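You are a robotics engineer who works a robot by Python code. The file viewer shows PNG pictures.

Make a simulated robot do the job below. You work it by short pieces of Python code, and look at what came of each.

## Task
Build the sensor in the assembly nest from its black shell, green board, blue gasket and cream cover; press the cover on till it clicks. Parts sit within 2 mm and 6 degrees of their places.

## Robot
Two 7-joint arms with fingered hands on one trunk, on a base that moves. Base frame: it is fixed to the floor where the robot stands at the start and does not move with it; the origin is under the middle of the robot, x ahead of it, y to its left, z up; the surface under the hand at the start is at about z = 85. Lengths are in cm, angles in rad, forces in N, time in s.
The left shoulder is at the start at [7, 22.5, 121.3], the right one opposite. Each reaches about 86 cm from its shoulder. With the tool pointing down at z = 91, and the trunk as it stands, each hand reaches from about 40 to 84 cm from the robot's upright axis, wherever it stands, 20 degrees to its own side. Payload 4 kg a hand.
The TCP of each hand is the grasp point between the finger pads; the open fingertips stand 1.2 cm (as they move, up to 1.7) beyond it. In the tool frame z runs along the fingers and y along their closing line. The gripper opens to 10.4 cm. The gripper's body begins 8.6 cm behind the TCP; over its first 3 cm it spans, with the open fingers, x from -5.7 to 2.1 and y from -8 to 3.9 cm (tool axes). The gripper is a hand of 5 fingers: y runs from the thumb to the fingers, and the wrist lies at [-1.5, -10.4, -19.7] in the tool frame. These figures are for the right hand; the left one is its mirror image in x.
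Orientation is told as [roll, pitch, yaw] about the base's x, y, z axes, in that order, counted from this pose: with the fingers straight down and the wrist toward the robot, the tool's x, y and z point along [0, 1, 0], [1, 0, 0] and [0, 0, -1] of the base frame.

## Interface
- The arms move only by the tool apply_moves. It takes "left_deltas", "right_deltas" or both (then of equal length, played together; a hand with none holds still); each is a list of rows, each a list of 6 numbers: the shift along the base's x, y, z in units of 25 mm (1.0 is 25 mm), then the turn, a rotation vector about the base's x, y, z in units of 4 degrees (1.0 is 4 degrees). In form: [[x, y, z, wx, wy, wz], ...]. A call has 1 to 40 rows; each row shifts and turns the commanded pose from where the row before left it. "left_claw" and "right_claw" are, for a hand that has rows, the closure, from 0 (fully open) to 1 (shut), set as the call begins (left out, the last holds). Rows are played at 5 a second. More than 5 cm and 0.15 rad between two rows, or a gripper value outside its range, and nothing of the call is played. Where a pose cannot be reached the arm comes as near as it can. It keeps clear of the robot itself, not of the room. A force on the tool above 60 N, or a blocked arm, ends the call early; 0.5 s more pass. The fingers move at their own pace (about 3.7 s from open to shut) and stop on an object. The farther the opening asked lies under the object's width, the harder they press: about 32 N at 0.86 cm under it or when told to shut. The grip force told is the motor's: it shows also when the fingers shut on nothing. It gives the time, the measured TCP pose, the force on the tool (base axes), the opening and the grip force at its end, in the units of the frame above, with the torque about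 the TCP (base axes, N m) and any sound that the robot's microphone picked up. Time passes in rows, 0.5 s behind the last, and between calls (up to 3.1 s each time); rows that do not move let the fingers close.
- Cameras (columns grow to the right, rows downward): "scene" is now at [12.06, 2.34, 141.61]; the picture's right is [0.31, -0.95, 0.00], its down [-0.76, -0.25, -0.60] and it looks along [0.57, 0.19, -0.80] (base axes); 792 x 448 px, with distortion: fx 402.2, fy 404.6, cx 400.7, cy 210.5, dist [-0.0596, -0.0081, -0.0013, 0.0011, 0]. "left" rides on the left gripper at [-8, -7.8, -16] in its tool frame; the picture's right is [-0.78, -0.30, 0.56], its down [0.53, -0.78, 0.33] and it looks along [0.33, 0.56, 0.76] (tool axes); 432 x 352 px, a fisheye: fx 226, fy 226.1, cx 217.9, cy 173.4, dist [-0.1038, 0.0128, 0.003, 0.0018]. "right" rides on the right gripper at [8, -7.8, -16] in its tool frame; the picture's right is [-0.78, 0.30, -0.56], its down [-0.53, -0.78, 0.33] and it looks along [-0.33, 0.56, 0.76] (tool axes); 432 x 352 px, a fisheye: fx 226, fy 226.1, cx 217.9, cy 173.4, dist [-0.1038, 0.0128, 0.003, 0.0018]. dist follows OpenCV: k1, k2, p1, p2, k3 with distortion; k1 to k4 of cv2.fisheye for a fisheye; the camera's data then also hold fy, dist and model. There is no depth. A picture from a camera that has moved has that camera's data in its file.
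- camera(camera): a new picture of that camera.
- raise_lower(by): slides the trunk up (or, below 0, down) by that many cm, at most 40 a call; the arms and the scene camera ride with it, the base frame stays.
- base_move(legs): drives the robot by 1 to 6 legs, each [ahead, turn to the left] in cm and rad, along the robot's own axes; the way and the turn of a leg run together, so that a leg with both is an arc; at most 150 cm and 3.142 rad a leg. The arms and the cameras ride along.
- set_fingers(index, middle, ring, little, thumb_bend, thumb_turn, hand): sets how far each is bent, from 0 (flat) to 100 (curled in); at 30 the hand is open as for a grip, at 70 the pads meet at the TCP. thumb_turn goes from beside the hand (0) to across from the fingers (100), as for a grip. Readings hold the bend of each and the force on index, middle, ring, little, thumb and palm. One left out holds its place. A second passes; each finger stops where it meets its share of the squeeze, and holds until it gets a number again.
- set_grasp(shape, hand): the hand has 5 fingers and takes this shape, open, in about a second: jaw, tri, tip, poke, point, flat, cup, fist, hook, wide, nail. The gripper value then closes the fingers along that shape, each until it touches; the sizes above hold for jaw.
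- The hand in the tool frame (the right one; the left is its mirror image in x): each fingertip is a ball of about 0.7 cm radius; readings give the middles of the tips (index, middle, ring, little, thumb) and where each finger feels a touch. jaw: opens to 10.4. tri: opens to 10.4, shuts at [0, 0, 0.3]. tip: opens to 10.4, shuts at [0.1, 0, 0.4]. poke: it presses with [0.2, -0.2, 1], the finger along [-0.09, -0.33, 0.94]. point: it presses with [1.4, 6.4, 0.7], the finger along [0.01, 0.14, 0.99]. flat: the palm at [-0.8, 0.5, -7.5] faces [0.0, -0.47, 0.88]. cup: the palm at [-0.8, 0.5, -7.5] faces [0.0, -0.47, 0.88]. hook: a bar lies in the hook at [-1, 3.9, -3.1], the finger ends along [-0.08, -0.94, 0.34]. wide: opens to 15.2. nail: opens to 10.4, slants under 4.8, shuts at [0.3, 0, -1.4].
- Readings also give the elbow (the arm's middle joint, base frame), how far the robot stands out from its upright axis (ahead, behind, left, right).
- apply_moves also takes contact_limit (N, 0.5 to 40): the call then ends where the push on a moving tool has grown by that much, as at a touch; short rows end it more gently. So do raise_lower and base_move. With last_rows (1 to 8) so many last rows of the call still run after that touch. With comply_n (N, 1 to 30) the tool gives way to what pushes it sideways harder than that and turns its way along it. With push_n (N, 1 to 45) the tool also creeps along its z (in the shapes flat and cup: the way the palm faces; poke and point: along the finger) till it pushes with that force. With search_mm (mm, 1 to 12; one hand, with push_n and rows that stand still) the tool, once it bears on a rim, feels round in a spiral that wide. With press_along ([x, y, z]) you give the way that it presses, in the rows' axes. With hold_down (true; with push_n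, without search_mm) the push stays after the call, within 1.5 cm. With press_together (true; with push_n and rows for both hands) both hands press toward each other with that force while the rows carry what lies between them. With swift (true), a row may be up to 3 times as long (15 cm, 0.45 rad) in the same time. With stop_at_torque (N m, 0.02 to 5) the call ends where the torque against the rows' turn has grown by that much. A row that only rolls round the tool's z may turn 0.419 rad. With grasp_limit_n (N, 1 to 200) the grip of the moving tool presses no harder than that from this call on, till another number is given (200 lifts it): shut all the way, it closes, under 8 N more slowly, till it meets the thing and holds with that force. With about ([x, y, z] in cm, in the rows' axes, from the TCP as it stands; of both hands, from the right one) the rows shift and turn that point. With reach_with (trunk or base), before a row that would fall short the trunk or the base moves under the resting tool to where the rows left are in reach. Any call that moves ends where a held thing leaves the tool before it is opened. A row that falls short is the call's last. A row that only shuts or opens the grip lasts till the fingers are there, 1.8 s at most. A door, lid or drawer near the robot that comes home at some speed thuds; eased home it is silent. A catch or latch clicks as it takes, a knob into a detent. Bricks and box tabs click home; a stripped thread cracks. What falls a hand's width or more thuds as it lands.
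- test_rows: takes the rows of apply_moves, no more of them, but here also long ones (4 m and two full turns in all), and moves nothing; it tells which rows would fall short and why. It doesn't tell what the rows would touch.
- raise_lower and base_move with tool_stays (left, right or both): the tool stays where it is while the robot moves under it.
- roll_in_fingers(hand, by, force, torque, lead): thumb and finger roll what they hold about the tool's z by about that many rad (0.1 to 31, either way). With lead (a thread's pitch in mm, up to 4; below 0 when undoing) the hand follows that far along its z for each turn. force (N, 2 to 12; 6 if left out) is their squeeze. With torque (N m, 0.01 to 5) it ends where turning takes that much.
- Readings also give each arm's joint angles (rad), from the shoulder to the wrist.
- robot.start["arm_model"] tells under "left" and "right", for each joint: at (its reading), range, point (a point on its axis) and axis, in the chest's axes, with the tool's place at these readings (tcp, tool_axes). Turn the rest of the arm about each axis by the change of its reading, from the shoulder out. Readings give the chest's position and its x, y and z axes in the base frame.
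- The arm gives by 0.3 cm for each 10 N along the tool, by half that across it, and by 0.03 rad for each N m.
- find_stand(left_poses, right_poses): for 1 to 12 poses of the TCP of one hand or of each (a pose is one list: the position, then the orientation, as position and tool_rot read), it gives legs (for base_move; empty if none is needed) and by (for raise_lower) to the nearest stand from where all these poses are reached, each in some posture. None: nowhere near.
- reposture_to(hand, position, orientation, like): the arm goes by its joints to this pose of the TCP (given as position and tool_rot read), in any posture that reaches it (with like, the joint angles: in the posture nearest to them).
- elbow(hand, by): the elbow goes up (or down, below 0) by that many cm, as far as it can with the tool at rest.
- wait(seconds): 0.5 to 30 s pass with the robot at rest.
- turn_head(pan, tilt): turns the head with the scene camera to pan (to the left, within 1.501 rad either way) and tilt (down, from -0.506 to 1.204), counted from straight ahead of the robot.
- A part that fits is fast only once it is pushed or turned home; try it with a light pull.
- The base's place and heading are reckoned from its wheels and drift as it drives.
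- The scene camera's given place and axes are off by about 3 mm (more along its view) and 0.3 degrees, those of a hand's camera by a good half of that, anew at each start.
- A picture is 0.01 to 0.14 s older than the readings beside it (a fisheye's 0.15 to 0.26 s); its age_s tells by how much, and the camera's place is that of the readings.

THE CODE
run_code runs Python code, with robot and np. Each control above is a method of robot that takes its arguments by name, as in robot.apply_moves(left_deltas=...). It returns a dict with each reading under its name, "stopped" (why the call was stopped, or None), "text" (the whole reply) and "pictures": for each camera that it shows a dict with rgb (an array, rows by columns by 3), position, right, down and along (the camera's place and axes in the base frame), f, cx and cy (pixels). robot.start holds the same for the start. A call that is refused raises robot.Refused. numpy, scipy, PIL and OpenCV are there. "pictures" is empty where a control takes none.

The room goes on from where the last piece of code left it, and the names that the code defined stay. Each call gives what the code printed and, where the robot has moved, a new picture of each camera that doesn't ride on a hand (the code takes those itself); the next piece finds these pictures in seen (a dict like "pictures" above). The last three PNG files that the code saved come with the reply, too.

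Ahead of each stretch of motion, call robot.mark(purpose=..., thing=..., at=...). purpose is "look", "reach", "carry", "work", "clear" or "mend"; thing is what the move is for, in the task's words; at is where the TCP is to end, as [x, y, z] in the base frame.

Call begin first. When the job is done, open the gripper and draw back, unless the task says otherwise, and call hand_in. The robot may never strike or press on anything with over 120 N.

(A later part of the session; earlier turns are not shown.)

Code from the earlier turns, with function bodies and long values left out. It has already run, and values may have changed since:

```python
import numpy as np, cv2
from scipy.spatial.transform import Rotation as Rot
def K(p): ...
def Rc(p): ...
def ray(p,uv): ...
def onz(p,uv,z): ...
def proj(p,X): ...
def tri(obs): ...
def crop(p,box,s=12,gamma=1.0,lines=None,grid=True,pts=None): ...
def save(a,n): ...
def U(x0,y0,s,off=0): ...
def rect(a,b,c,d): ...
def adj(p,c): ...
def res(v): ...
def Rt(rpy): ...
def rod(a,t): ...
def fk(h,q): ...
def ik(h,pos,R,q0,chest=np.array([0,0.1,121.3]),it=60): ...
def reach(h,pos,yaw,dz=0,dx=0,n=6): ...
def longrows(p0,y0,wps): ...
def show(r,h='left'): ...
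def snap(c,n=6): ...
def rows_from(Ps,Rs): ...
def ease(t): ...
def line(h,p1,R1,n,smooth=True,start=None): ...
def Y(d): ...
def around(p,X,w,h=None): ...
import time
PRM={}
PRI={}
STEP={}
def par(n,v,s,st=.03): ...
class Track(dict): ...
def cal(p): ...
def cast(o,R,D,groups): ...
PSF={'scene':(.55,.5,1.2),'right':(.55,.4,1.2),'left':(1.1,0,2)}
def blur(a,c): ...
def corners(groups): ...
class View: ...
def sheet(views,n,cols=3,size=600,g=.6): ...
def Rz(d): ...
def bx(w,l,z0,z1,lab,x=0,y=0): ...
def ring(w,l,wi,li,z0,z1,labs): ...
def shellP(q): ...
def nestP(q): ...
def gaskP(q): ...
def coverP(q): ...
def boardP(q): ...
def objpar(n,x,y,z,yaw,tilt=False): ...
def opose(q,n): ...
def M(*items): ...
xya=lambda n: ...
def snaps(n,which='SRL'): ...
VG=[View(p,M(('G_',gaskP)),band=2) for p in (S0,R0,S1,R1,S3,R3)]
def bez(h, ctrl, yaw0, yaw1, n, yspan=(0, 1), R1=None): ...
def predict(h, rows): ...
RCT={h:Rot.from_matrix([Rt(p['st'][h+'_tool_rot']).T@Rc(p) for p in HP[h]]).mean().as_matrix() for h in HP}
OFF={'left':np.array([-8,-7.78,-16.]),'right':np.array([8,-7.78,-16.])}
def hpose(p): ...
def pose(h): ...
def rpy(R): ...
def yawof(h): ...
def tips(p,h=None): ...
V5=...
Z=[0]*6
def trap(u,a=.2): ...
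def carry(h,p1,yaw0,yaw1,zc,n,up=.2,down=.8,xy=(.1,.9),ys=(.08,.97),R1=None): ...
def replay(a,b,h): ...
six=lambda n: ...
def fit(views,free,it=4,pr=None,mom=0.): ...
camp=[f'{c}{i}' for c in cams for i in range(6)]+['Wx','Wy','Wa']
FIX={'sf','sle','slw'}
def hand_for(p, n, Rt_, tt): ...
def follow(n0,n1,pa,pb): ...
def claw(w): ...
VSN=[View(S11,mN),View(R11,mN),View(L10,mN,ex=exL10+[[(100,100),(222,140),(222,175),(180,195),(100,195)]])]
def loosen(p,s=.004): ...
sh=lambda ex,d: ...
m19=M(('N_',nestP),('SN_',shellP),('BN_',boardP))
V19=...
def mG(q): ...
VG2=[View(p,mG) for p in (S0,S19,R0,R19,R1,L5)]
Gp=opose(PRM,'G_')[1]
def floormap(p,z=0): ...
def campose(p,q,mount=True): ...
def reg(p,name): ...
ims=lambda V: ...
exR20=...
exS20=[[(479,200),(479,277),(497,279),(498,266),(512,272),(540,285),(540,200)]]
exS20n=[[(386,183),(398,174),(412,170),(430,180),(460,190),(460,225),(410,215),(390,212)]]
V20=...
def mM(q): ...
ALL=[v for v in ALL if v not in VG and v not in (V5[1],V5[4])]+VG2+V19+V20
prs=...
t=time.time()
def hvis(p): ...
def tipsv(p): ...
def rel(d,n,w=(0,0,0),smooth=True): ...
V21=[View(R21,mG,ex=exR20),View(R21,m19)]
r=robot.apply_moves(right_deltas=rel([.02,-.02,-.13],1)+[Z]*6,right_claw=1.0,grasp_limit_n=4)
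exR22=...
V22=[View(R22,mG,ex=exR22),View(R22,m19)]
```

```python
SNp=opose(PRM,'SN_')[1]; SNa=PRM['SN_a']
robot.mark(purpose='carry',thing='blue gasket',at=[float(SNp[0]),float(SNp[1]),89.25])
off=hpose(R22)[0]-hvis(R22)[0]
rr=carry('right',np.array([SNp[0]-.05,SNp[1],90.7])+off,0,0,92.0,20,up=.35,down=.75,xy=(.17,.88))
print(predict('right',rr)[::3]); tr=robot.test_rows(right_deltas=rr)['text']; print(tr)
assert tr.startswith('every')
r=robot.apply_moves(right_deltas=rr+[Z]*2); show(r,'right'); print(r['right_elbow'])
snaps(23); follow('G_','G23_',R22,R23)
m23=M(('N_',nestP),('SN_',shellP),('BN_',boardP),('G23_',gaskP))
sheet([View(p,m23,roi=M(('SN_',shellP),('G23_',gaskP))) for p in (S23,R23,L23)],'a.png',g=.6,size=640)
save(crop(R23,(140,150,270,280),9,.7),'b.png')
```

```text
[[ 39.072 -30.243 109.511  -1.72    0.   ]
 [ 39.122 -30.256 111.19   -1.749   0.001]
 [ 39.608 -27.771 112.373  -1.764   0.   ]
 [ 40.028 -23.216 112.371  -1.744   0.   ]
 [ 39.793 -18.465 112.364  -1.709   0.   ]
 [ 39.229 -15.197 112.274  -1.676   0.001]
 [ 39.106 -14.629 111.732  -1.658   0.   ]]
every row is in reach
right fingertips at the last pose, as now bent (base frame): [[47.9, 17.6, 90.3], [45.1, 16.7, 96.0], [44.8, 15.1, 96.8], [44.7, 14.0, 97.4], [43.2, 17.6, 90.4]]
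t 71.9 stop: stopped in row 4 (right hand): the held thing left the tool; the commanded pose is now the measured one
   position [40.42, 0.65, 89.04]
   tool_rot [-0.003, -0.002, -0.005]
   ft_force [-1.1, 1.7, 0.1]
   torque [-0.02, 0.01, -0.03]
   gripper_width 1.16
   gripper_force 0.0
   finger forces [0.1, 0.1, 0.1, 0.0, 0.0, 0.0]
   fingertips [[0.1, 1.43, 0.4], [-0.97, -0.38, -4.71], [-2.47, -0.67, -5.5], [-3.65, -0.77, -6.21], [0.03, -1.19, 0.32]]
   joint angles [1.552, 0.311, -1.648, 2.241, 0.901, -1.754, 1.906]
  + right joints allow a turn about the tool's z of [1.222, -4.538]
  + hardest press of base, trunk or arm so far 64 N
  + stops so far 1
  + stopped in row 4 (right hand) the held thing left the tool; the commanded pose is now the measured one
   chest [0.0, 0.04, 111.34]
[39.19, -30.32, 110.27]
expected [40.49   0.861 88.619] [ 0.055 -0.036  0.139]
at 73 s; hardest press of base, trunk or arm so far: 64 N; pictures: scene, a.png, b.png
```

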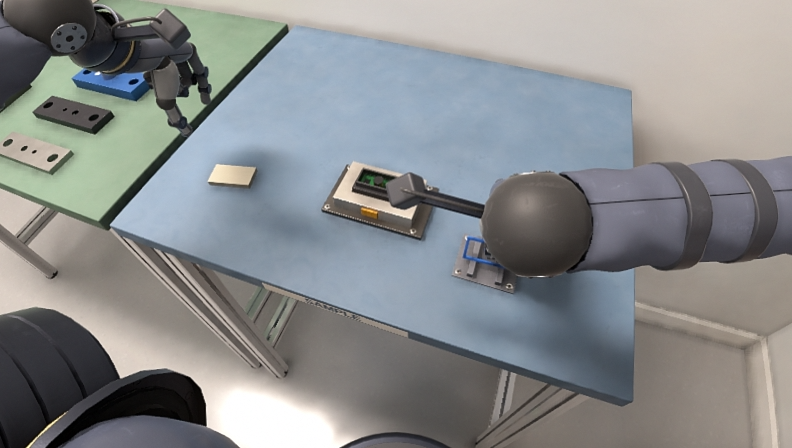

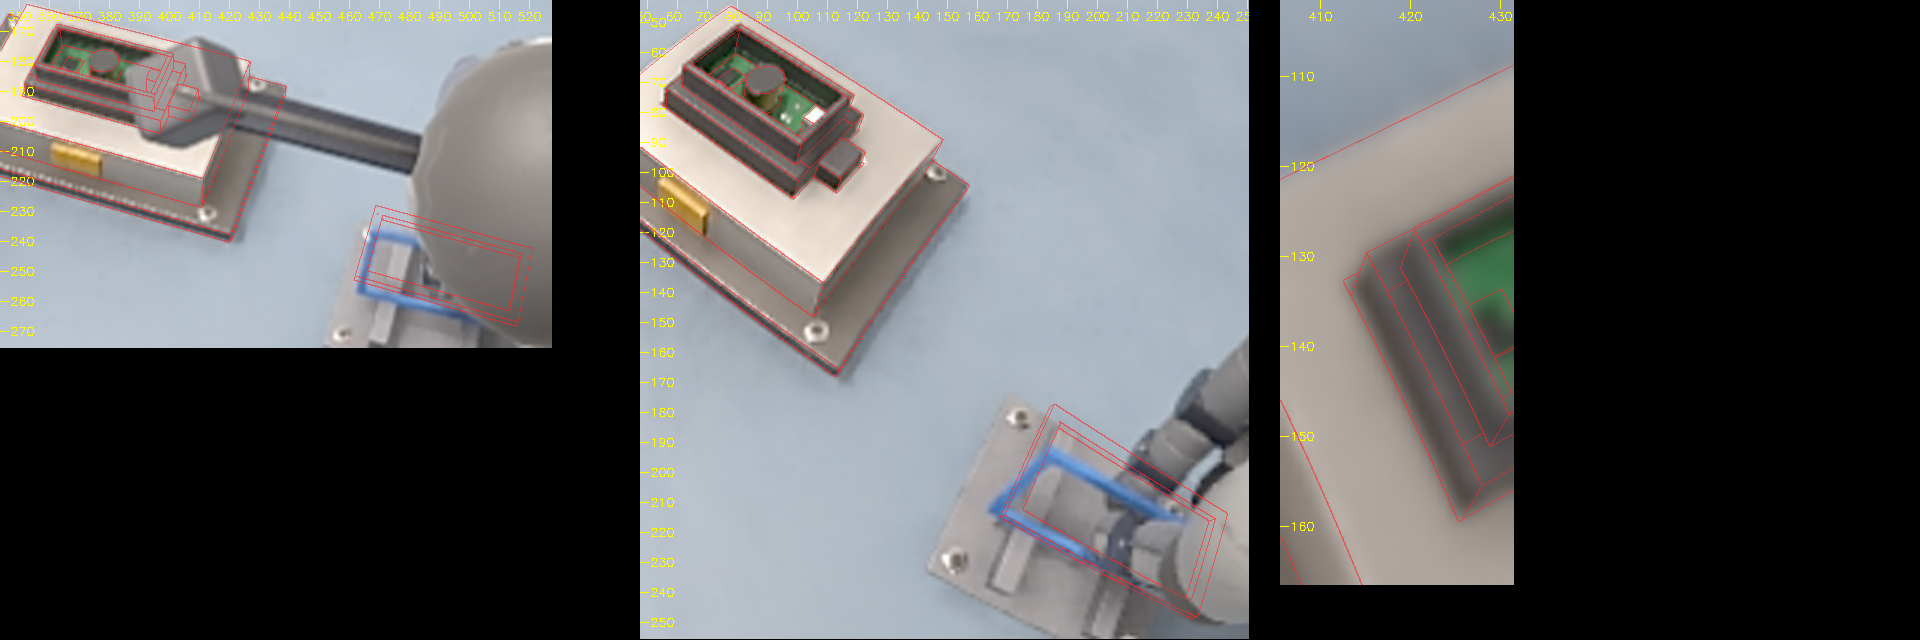

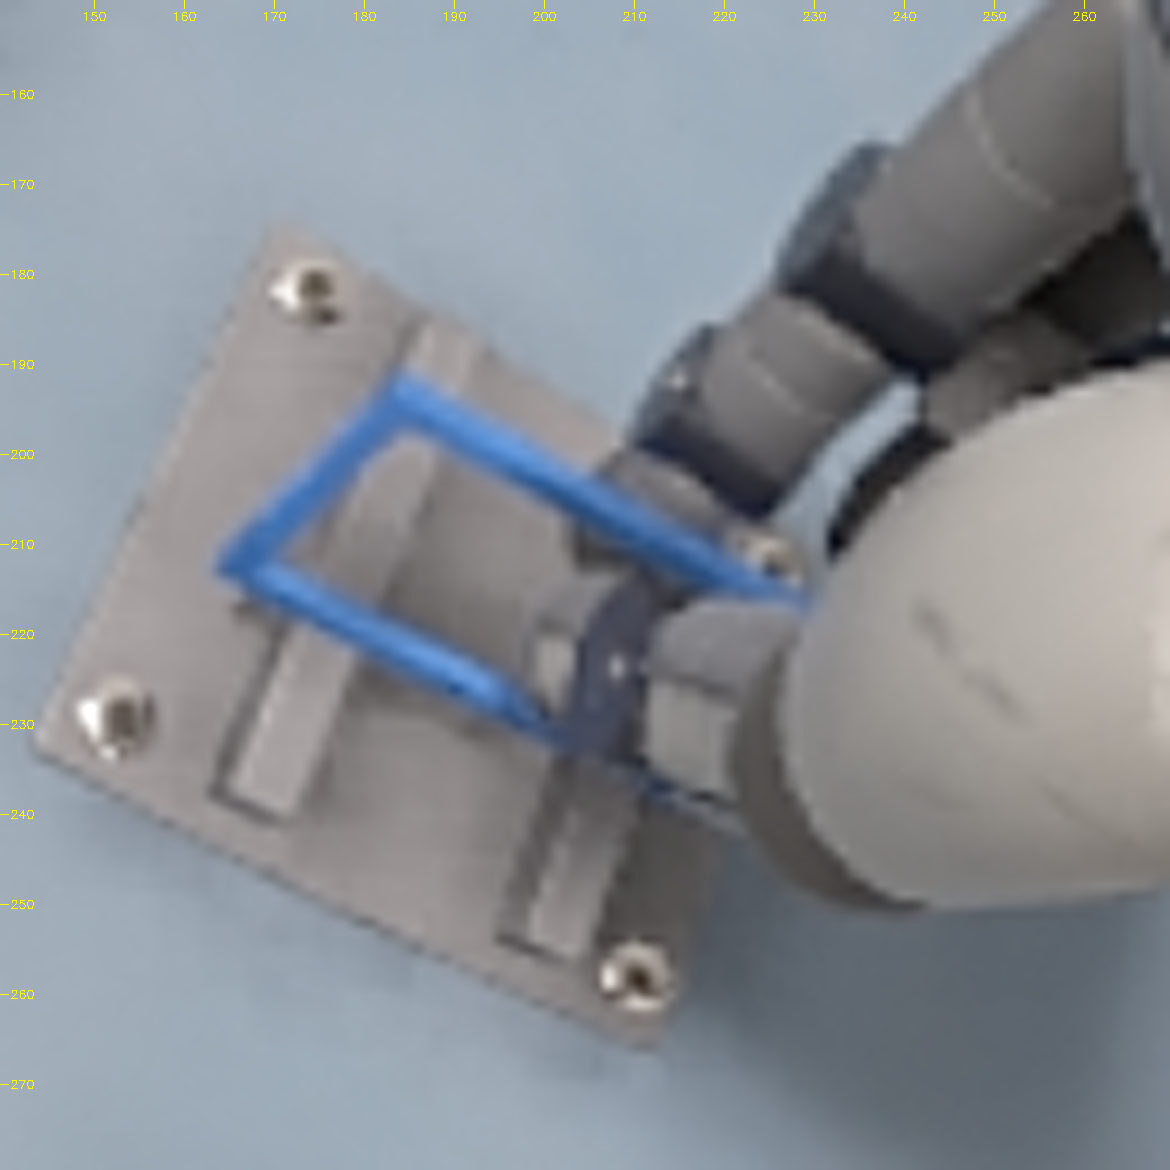

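```python
snaps(24); print(np.abs(R24['rgb']-R23['rgb']).max(),hpose(R24)[0])
save(crop(R24,(140,150,270,280),9,.7),'b.png'); save(crop(S24,(440,220,530,300),12,.7),'a.png')
```

```text
2.5999999999999943 [40.476  0.801 89.043]
at 73 s; hardest press of base, trunk or arm so far: 64 N; pictures: b.png, a.png
```

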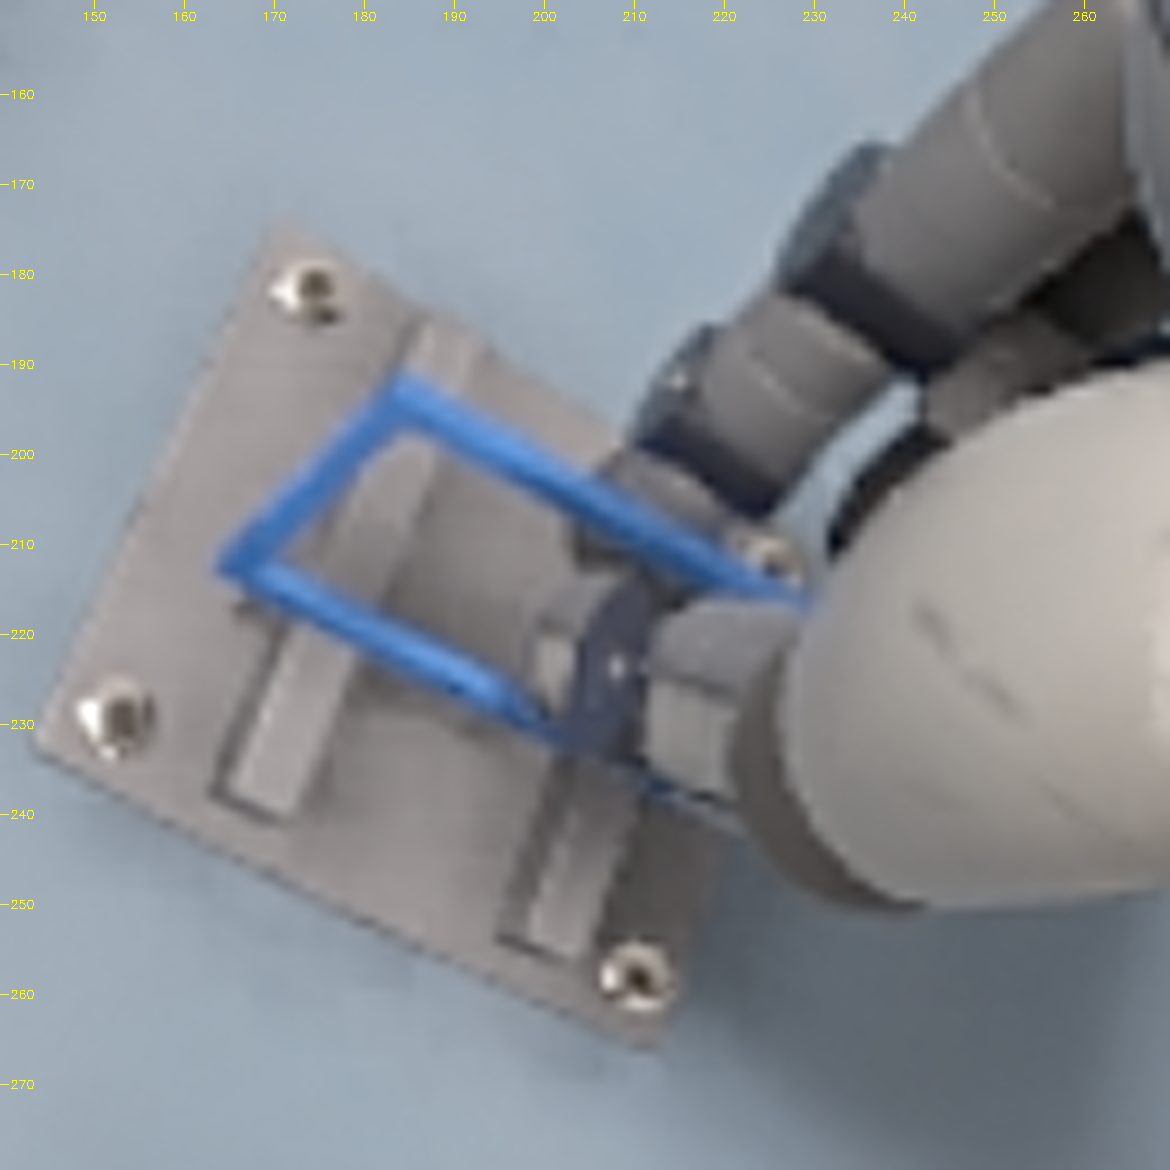

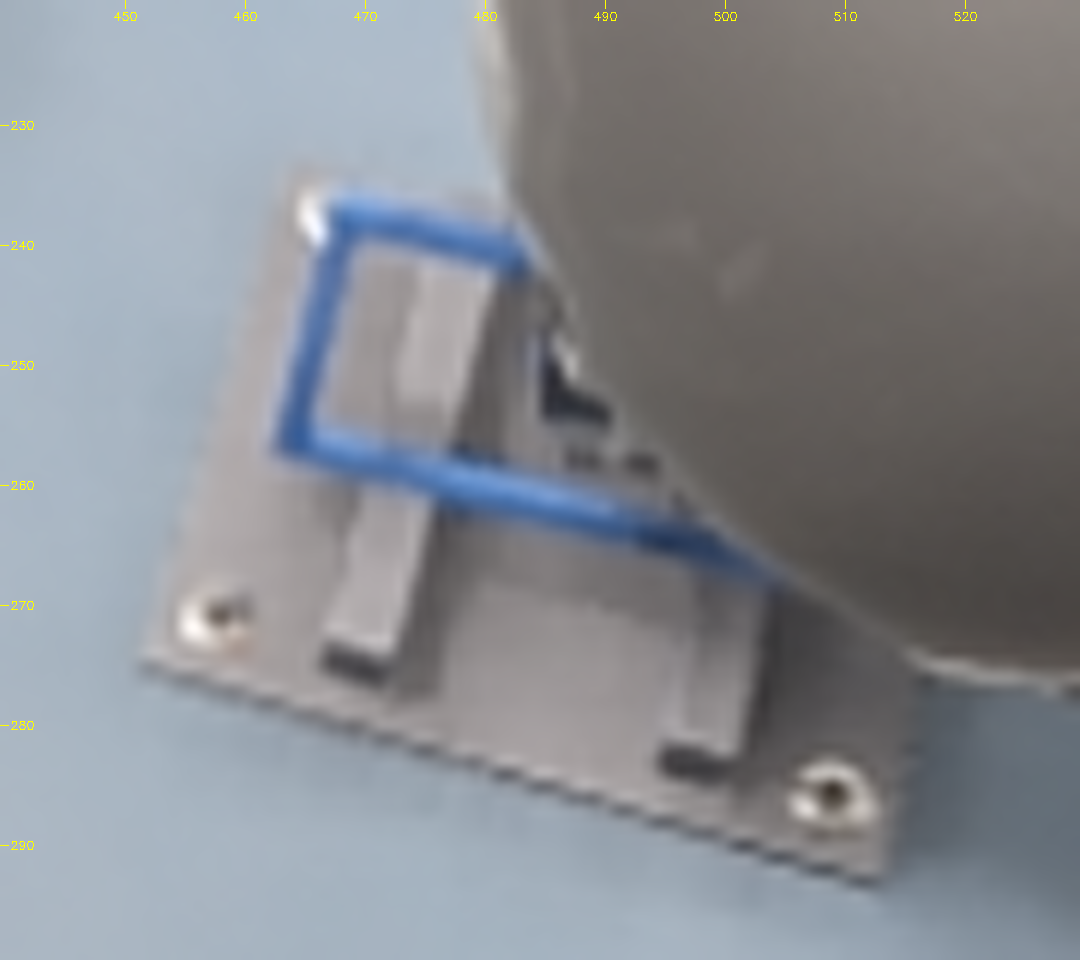

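```python
exR24=[[(197,216),(203,211),(212,212),(229,217),(230,205),(240,190),(260,190),(260,280),(224,250),(218,237),(203,234),(197,226)],[(205,199),(210,188),(240,160),(250,190),(228,211),(218,208)]]
exS24=[[(477,200),(480,236),(484,243),(483,256),(494,261),(505,268),(540,285),(540,200)]]
def mStand(q): return mG(q)[:1]
V24=[View(R24,m19)]; fit(V24,ims(V24),10,pr=ims(V24),mom=.6)
a,e=tri([(cal(R24),[184.3,193.5]),(cal(S24),[468,237.5])]); print(a,e)
b,e=tri([(cal(R24),[166,212]),(cal(S24),[464,256.3])]); print(b,e,np.linalg.norm(a-b))
d=a-b; tilt=np.degrees(np.arctan2(d[2],d[0])); print(tilt)
c=(a+b)/2+[.1,-3.1,-.1]; objpar('G24_',*c,2,tilt=True); par('G24_p',-tilt,10,1.2)
m24=lambda q:mStand(q)+M(('G24_',gaskP))(q)
V24+=[View(R24,m24,ex=exR24),View(S24,m24,ex=exS24)]
fr=six('G24_')+ims(V24); fit(V24,fr,20,pr=fr,mom=.6); print(hvis(R24)[0],tipsv(R24)[[0,4]])
Rg_,tg_=opose(PRM,'G24_'); print('far bar',tg_+Rg_@[1.6,0,.16],'near bar',tg_+Rg_@[-1.6,0,.16])
sheet(V24[1:],'a.png',cols=2,size=900)
save(np.hstack([crop(cal(p),(185,170,245,260),10,.7,pts=tipsv(p)[[0,4]]) for p in (R21,R22,R24)]),'b.png')
```

```text
iR24_a=0.0005(0.000), iR24_b=0.0005(0.000), iR24_x=0.090(0.005), iR24_y=0.015(0.007), iR24_z=-0.113(0.010) | last step 0.06
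[40.718  3.892 89.275] [array([-0.8 ,  0.54]), array([ 0.39, -0.49])]
[39.718  3.814 86.261] [array([-0.1 ,  0.04]), array([ 0.06, -0.05])] 3.176355994841219
71.65899227778186
G24_x=40.547(0.021), G24_y=0.716(0.025), G24_z=87.598(0.033), G24_a=0.904(1.356), G24_r=1.566(1.628), G24_p=-70.987(0.582), iR24_a=-0.0004(0.000), iR24_b=-0.0005(0.000), iR24_x=0.113(0.004), iR24_y=0.011(0.006), iR24_z=-0.111(0.009), iS24_a=-0.0001(0.000), iS24_b=0.0002(0.000), iS24_x=-0.000(0.021), iS24_y=-0.018(0.021), iS24_z=-0.002(0.025) | last step 0.31
[40.58   0.816 88.925] [[42.011  0.91  88.527]
 [39.39   0.849 88.604]]
far bar [40.918  0.718 89.163] near bar [39.875  0.701 86.137]
at 73 s; hardest press of base, trunk or arm so far: 64 N; pictures: a.png, b.png
```

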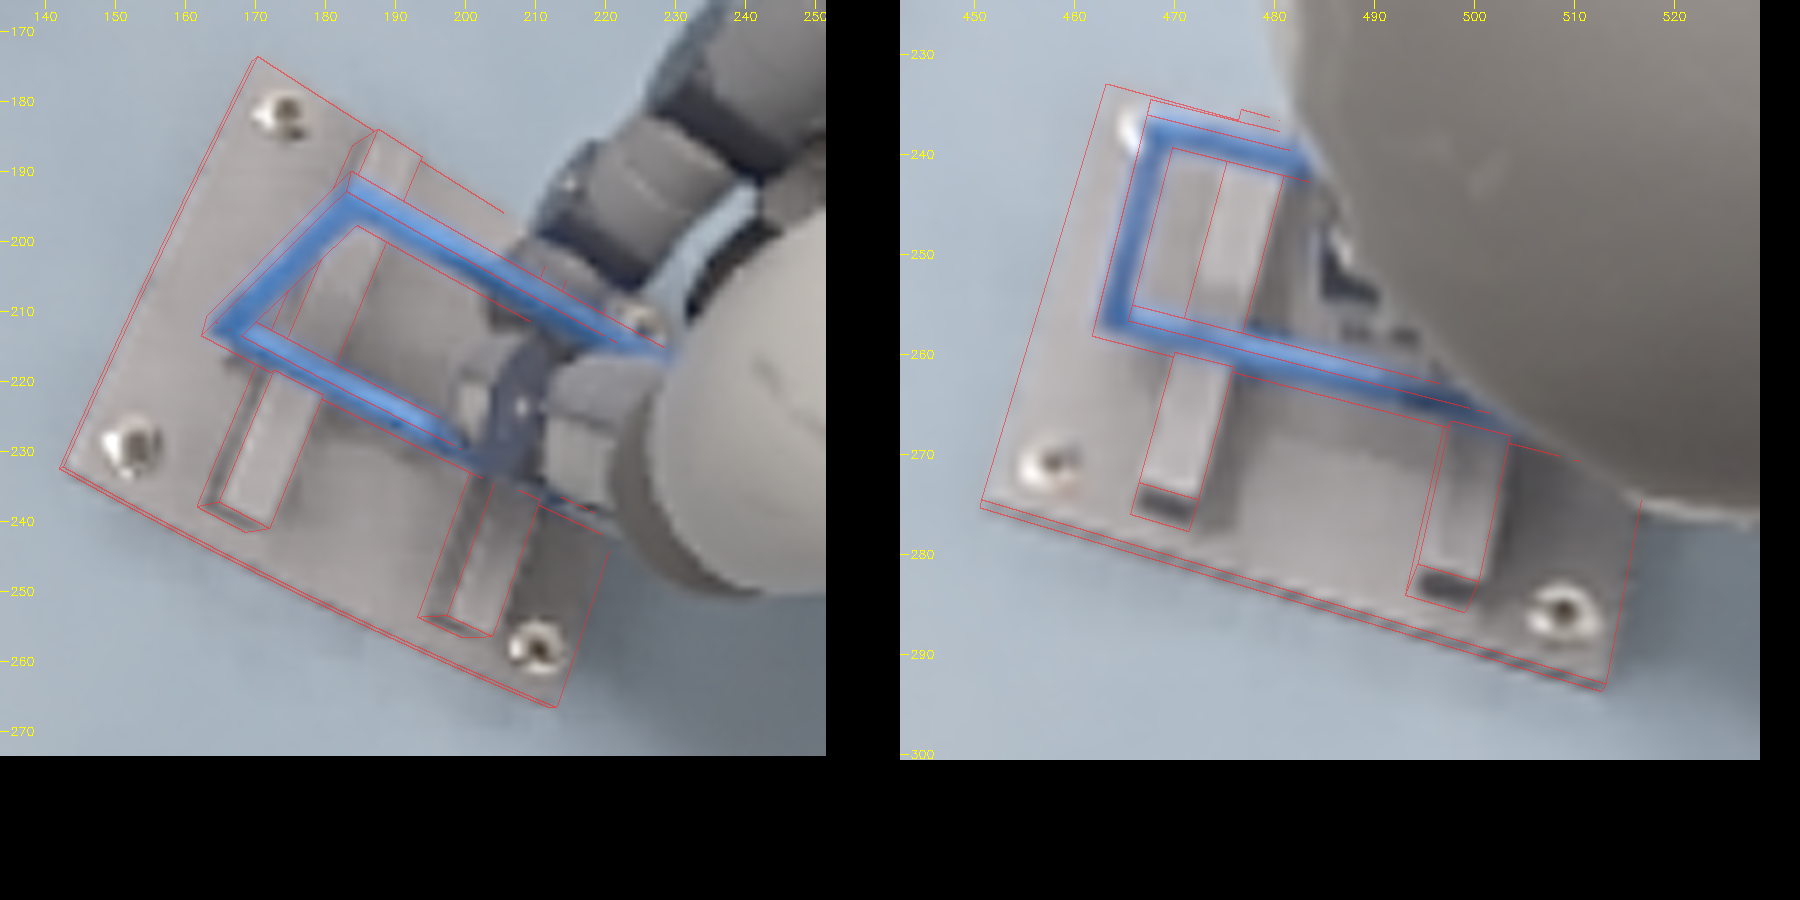

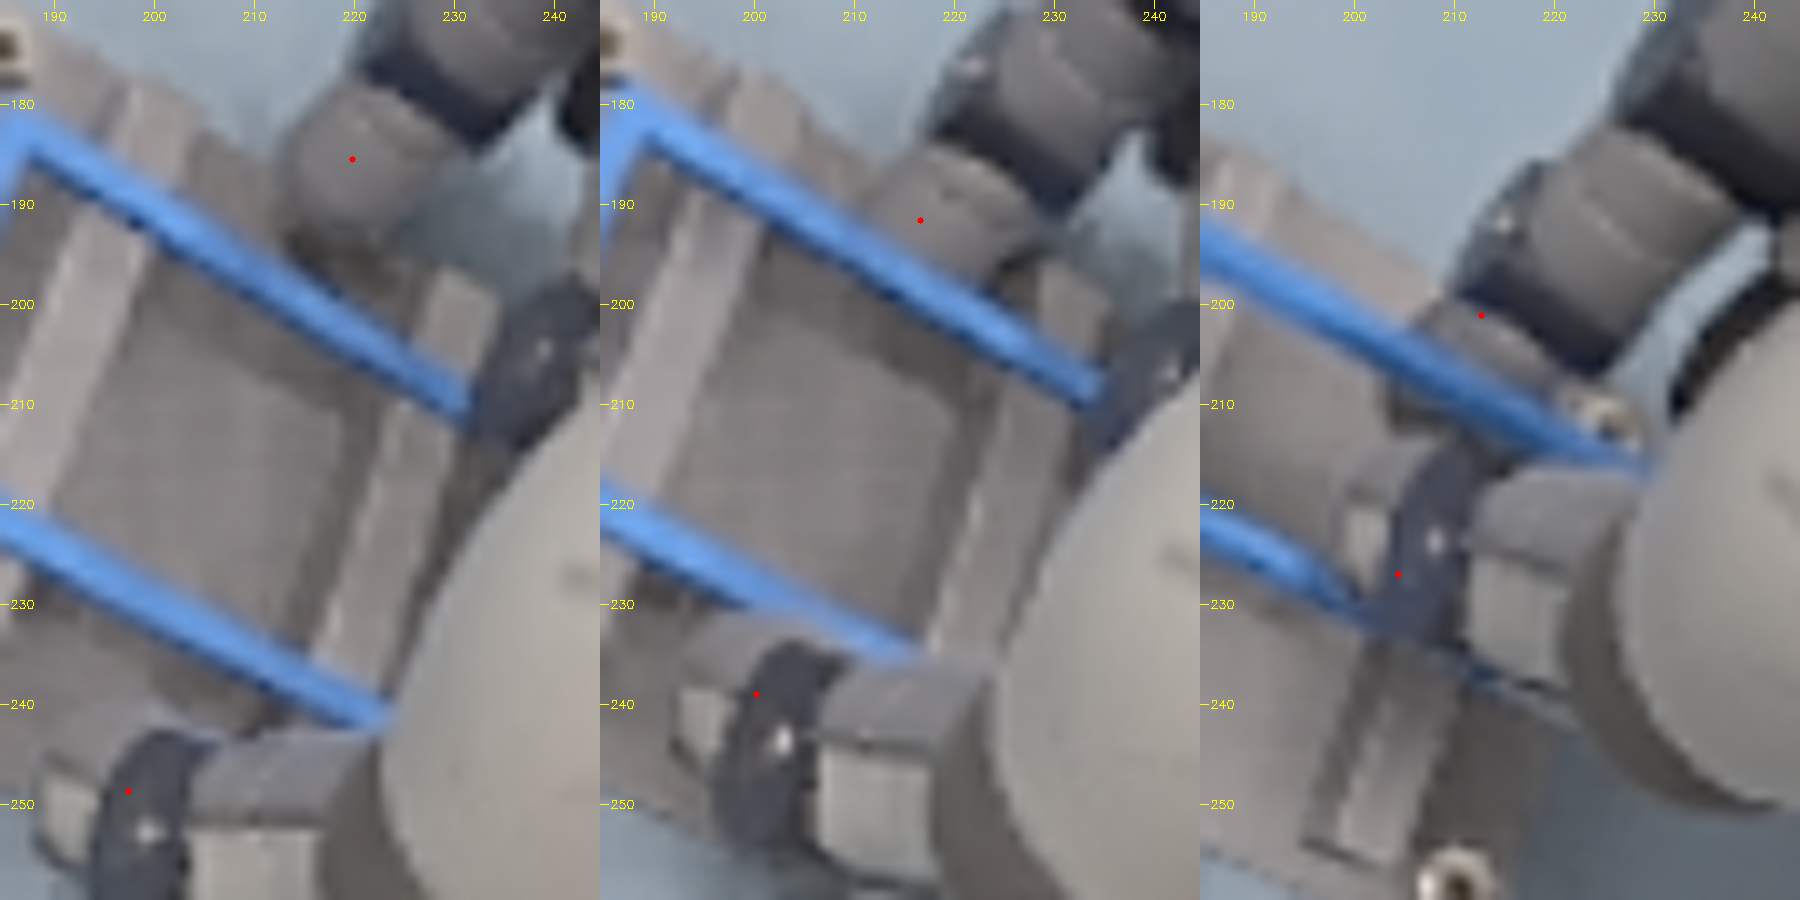

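```python
YC=np.array([[.299,.587,.114],[-.1687,-.3313,.5],[.5,-.4187,-.0813]])
def chan(p,box,k,s=8):
    a=(p['rgb'][box[1]:box[3],box[0]:box[2]]@YC.T)[...,k]; lo,hi=np.percentile(a,[2,99.5]); a=np.clip((a-lo)/(hi-lo),0,1)*255
    return np.dstack([cv2.resize(a.astype(np.uint8),None,fx=s,fy=s,interpolation=cv2.INTER_NEAREST if k else cv2.INTER_CUBIC)]*3)
save(np.vstack([np.hstack([chan(p,(155,170,235,245),k) for p in (R21,R22,R24)]) for k in (0,1)]),'a.png')
save(np.vstack([np.hstack([chan(p,(450,230,503,280),k,12) for p in (S21,S22,S24)]) for k in (0,1)]),'b.png')
```

```text
at 73 s; hardest press of base, trunk or arm so far: 64 N; pictures: a.png, b.png
```

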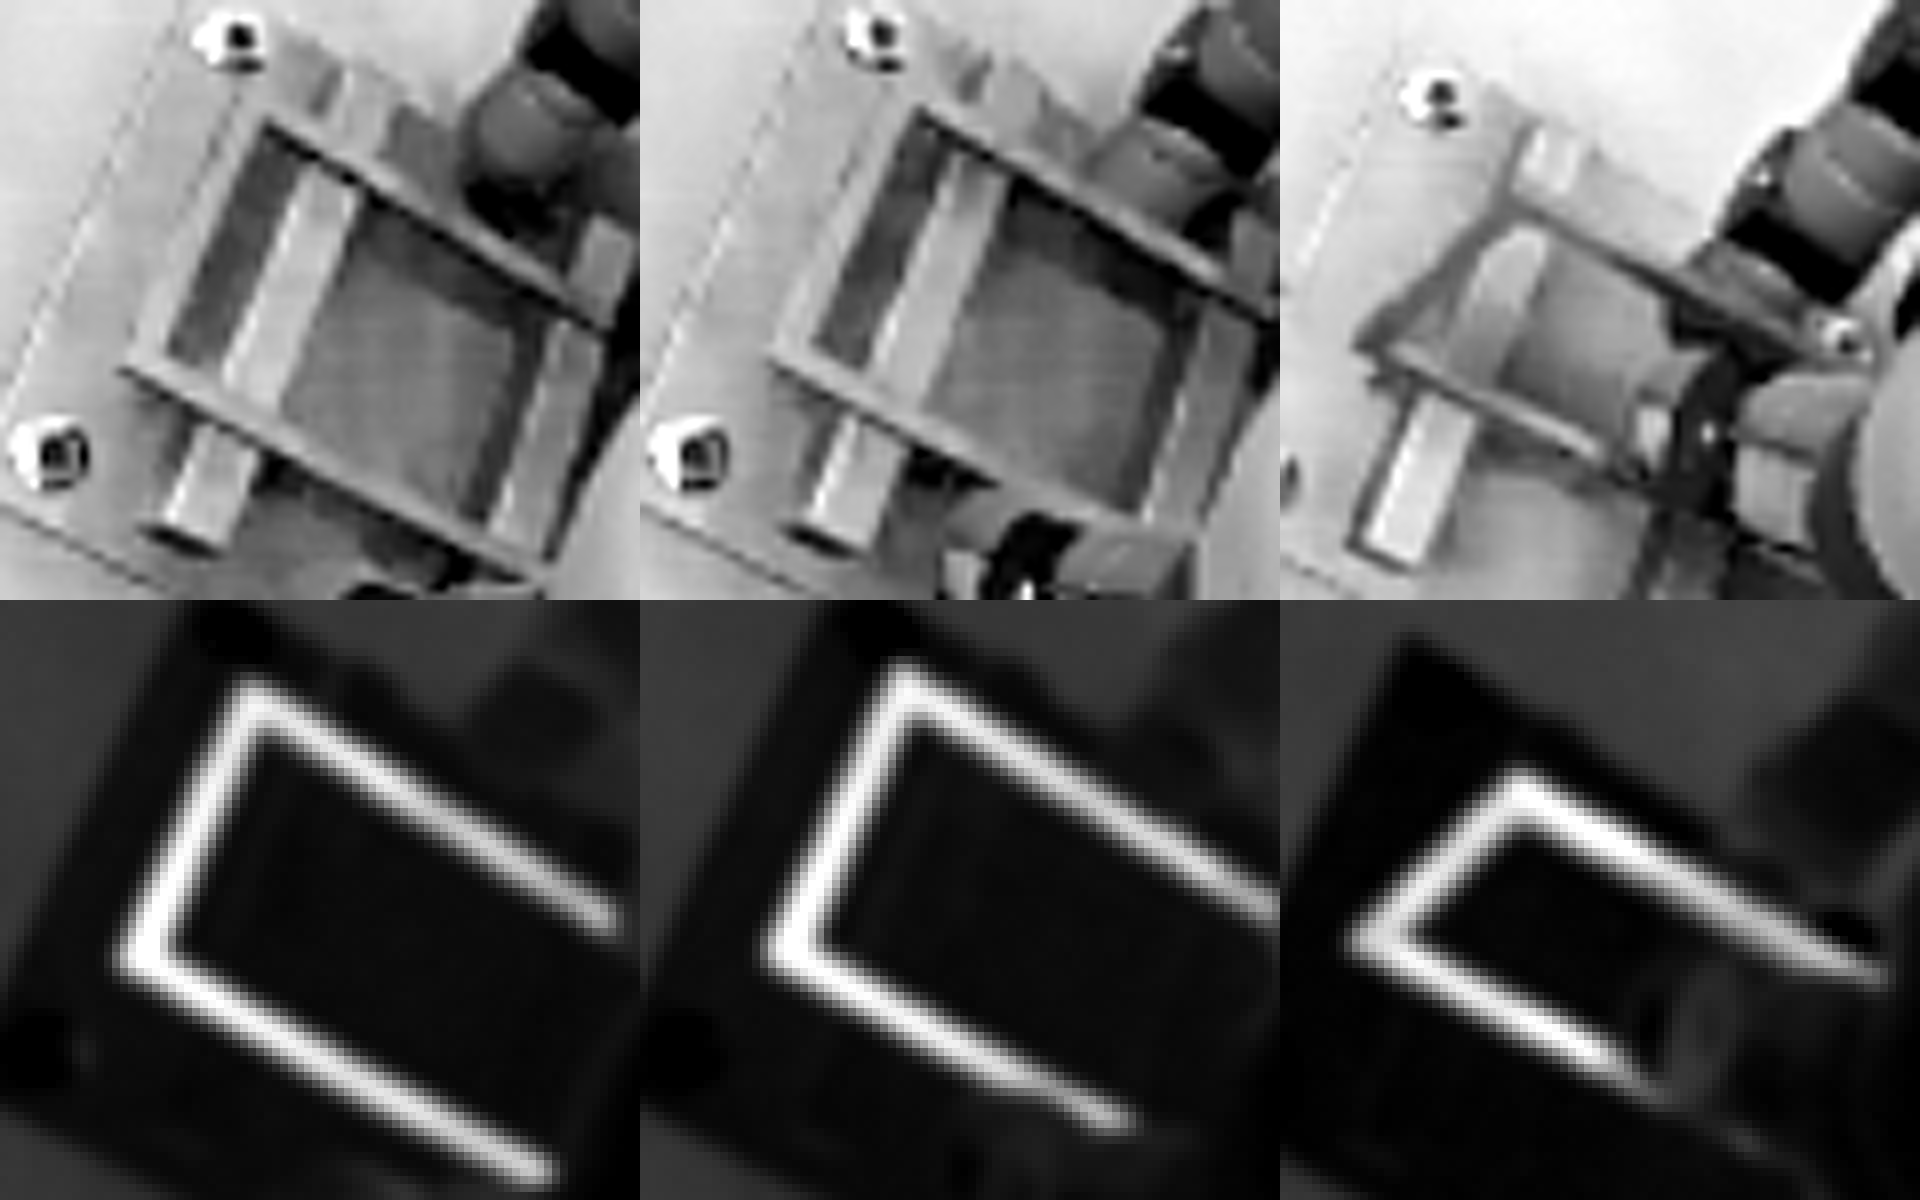

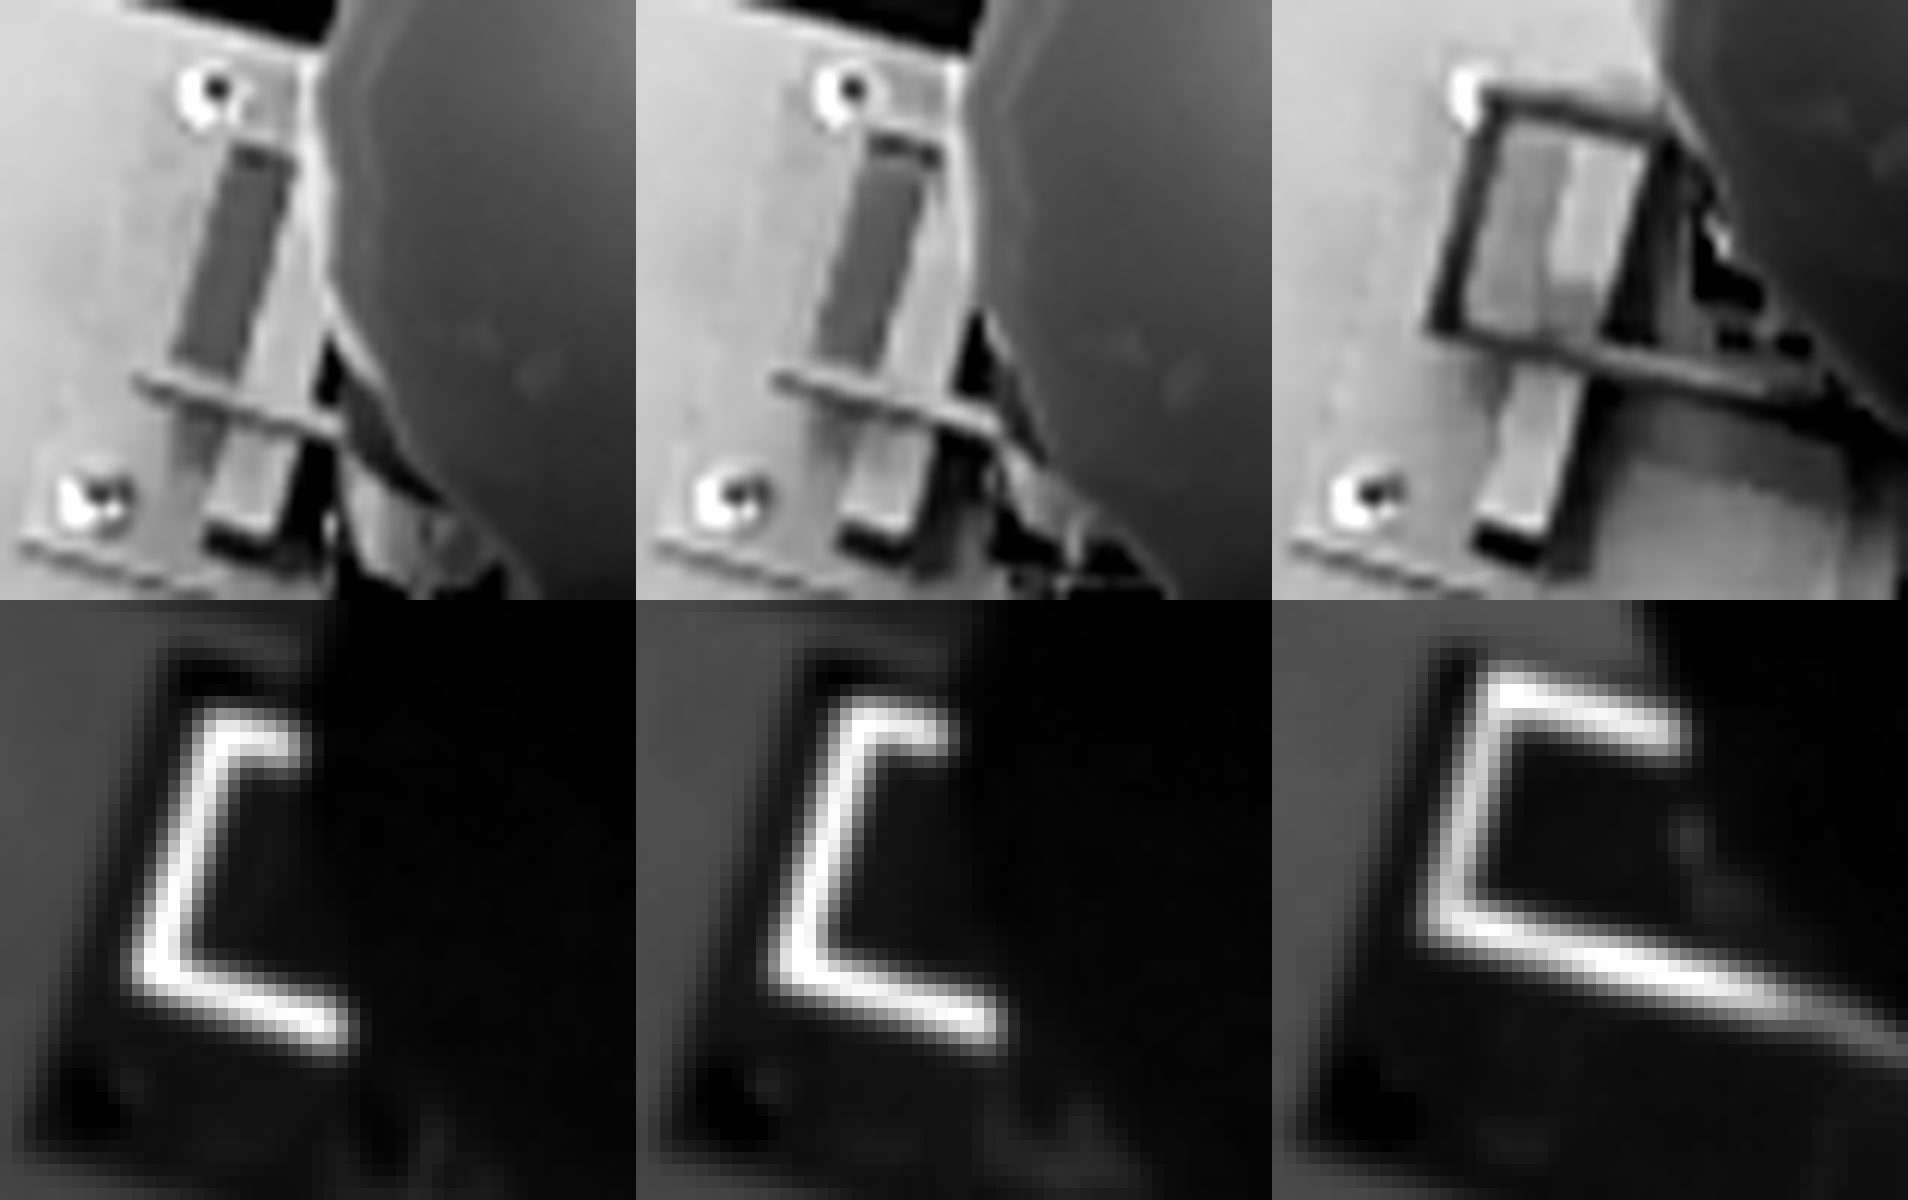

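```python
CPS={'scene':(1.25,0,2),'right':(1.25,0,2),'left':(1.6,0,2)}
class View2(View):
    def lin(s,free):
        if not hasattr(s,'I0'): s.I0=s.I@YC.T.astype(np.float32)
        c=s.p['cam']; keep=PSF[c]; b=s.band
        try:
            PSF[c]=CPS[c]; s.band=b+1; s.I=np.ascontiguousarray(s.I0[:,[1,2,1]]); n,H2,g2=View.lin(s,free); s.sgc=s.sg
        finally: PSF[c]=keep; s.band=b
        s.I=np.ascontiguousarray(s.I0[:,[0,0,0]]); n,H1,g1=View.lin(s,free)
        return n,H1+H2*.5,g1+g2*.5
exS21=[[(475,200),(475,277),(476,290),(500,295),(540,295),(540,200)]]
objpar('G22_',40.55,.8,86.2,0,tilt=True)
m22=lambda q:mStand(q)+M(('G22_',gaskP))(q)
par('gH',.25,.15,.04)
VG3=[View2(p,mG) for p in (S19,R19,L5)]+[View2(R20,mG,ex=exR20),View2(R21,mG,ex=exR20),View2(R24,m24,ex=exR24),View2(S24,m24,ex=exS24),View2(R22,m22,ex=exR22),View2(S22,m22,ex=exS21)]
anch=[V20[1],V21[1],V22[1],V24[0],V5[2]]
fr=['tx','ty','ta','tW','tL','tH','rH','rY','rW','rL','gW','gL','gT','gH','G_z']+xya('G_')+six('G22_')+six('G24_')
t=time.time(); fit(VG3+anch,fr+ims(anch),14,pr=fr,mom=.6); print(time.time()-t,[(round(float(v.sg),1),round(float(v.sgc),1)) for v in VG3])
for n in ('G_','G22_','G24_'):
    Rg_,tg_=opose(PRM,n); print(n,'far bar',tg_+Rg_@[1.6,0,PRM['gH']/2],'near bar',tg_+Rg_@[-1.6,0,PRM['gH']/2])
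print(hvis(R21)[0],hvis(R22)[0],tipsv(R22)[[0,4]])
sheet(VG3[3:],'a.png')
```

```text
tx=40.550(0.008), ty=0.799(0.006), ta=0.253(0.094), tW=6.713(0.013), tL=7.896(0.020), tH=0.248(0.018), rH=1.116(0.015), rY=1.792(0.006), rW=0.761(0.009), rL=5.888(0.018), gW=3.580(0.006), gL=6.575(0.008), gT=0.336(0.004), gH=0.250(0.009), G_z=86.222(0.009), G_x=40.550(0.004), G_y=0.783(0.004), G_a=0.163(0.061), G22_x=40.674(0.009), G22_y=0.759(0.007), G22_z=86.261(0.016), G22_a=0.812(0.167), G22_r=-0.057(0.380), G22_p=-2.257(0.312), G24_x=40.461(0.012), G24_y=0.740(0.009), G24_z=87.740(0.016), G24_a=2.520(0.659), G24_r=-0.249(0.799), G24_p=-71.436(0.276) | last step 0.31
55.692665815353394 [(7.0, 1.0), (7.8, 1.0), (6.6, 1.0), (7.4, 1.0), (7.8, 1.0), (11.8, 1.0), (12.2, 1.0), (8.8, 1.0), (8.2, 1.0)]
G_ far bar [42.15   0.788 86.347] near bar [38.95   0.779 86.347]
G22_ far bar [42.267  0.781 86.449] near bar [39.07   0.736 86.323]
G24_ far bar [40.851  0.757 89.297] near bar [39.833  0.713 86.263]
[40.515  0.84  86.839] [40.588  0.786 86.572] [[43.038  0.866 86.237]
 [38.258  0.803 86.238]]
at 73 s; hardest press of base, trunk or arm so far: 64 N; pictures: a.png
```

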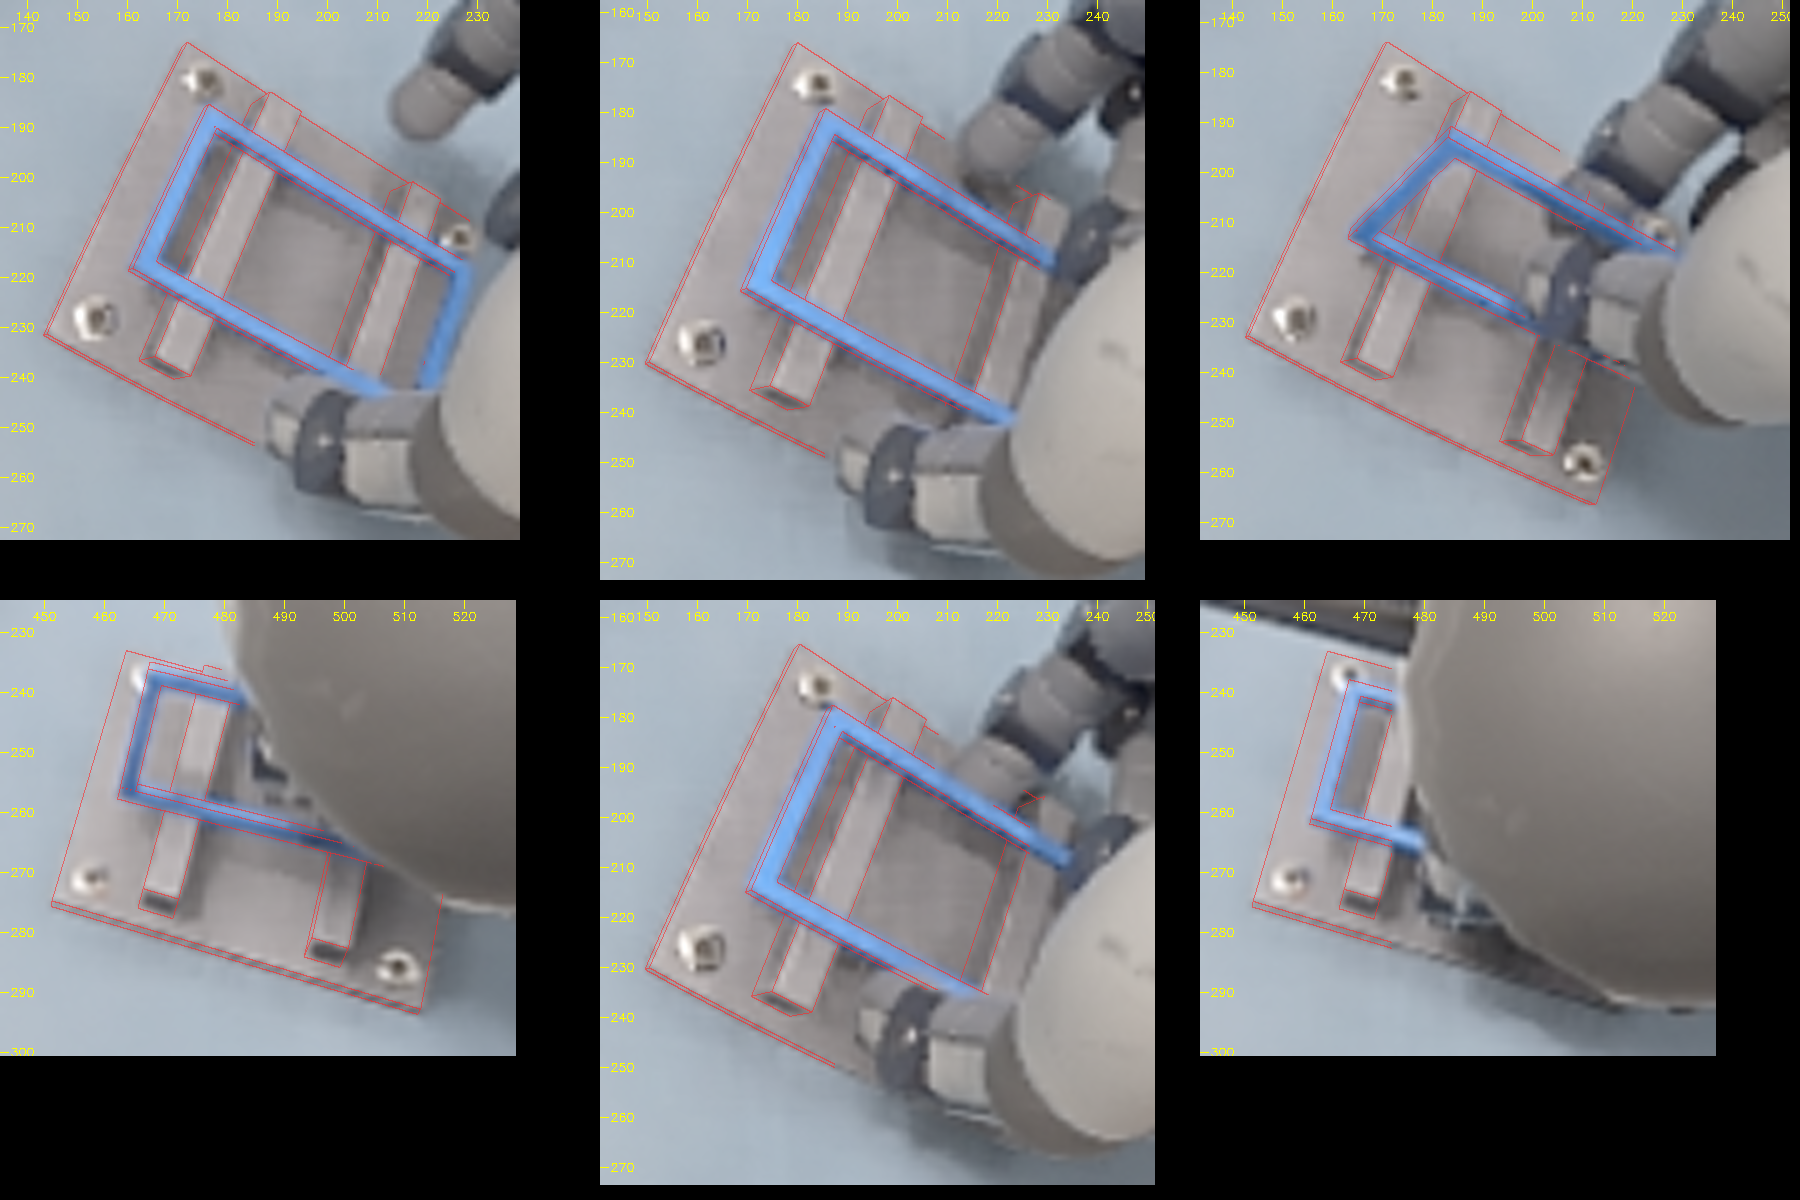

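```python
robot.mark(purpose='mend',thing='blue gasket',at=[41.45,.74,86.7])
xs=np.array([0,.02,.06,.12,.2,.3,.42,.55,.68,.8,.87]); zs=-np.array([0,.05,.17,.35,.6,.9,1.2,1.5,1.75,1.95,2.05])
rr=[[dx/2.5,-.008/2.5,dz/2.5,0,-.09/4,0] for dx,dz in zip(np.diff(xs),np.diff(zs))]+[Z]*2
r=robot.apply_moves(right_deltas=rr,right_claw=claw(4.7),contact_limit=4); show(r,'right')
snaps(25)
save(np.hstack([crop(R25,(140,150,270,280),7,.7),crop(S25,(440,215,531,306),10,.7)]),'b.png')
```

```text
t 75.8 stop: None
   position [41.36, 0.67, 86.95]
   tool_rot [-0.004, -0.016, -0.005]
   ft_force [-0.3, 1.3, -1.3]
   torque [0.0, 0.02, -0.01]
   gripper_width 4.7
   gripper_force 0.0
   finger forces [0.0, 0.0, 0.0, 0.1, 0.0, 0.0]
   fingertips [[0.02, 3.11, 0.44], [-0.97, -0.38, -4.71], [-2.47, -0.67, -5.5], [-3.65, -0.77, -6.21], [-0.01, -3.22, 0.31]]
   joint angles [1.517, 0.316, -1.696, 2.217, 0.822, -1.723, 1.901]
  + left_mean force [-0.29, -0.24, 0.16]
  + right_mean force [0.16, 0.07, 0.07]
  + right joints allow a turn about the tool's z of [1.222, -4.538]
  + hardest press of base, trunk or arm so far 64 N
  + stops so far 1
   chest [0.01, 0.04, 111.34]
at 76 s; hardest press of base, trunk or arm so far: 64 N; pictures: scene, b.png
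```

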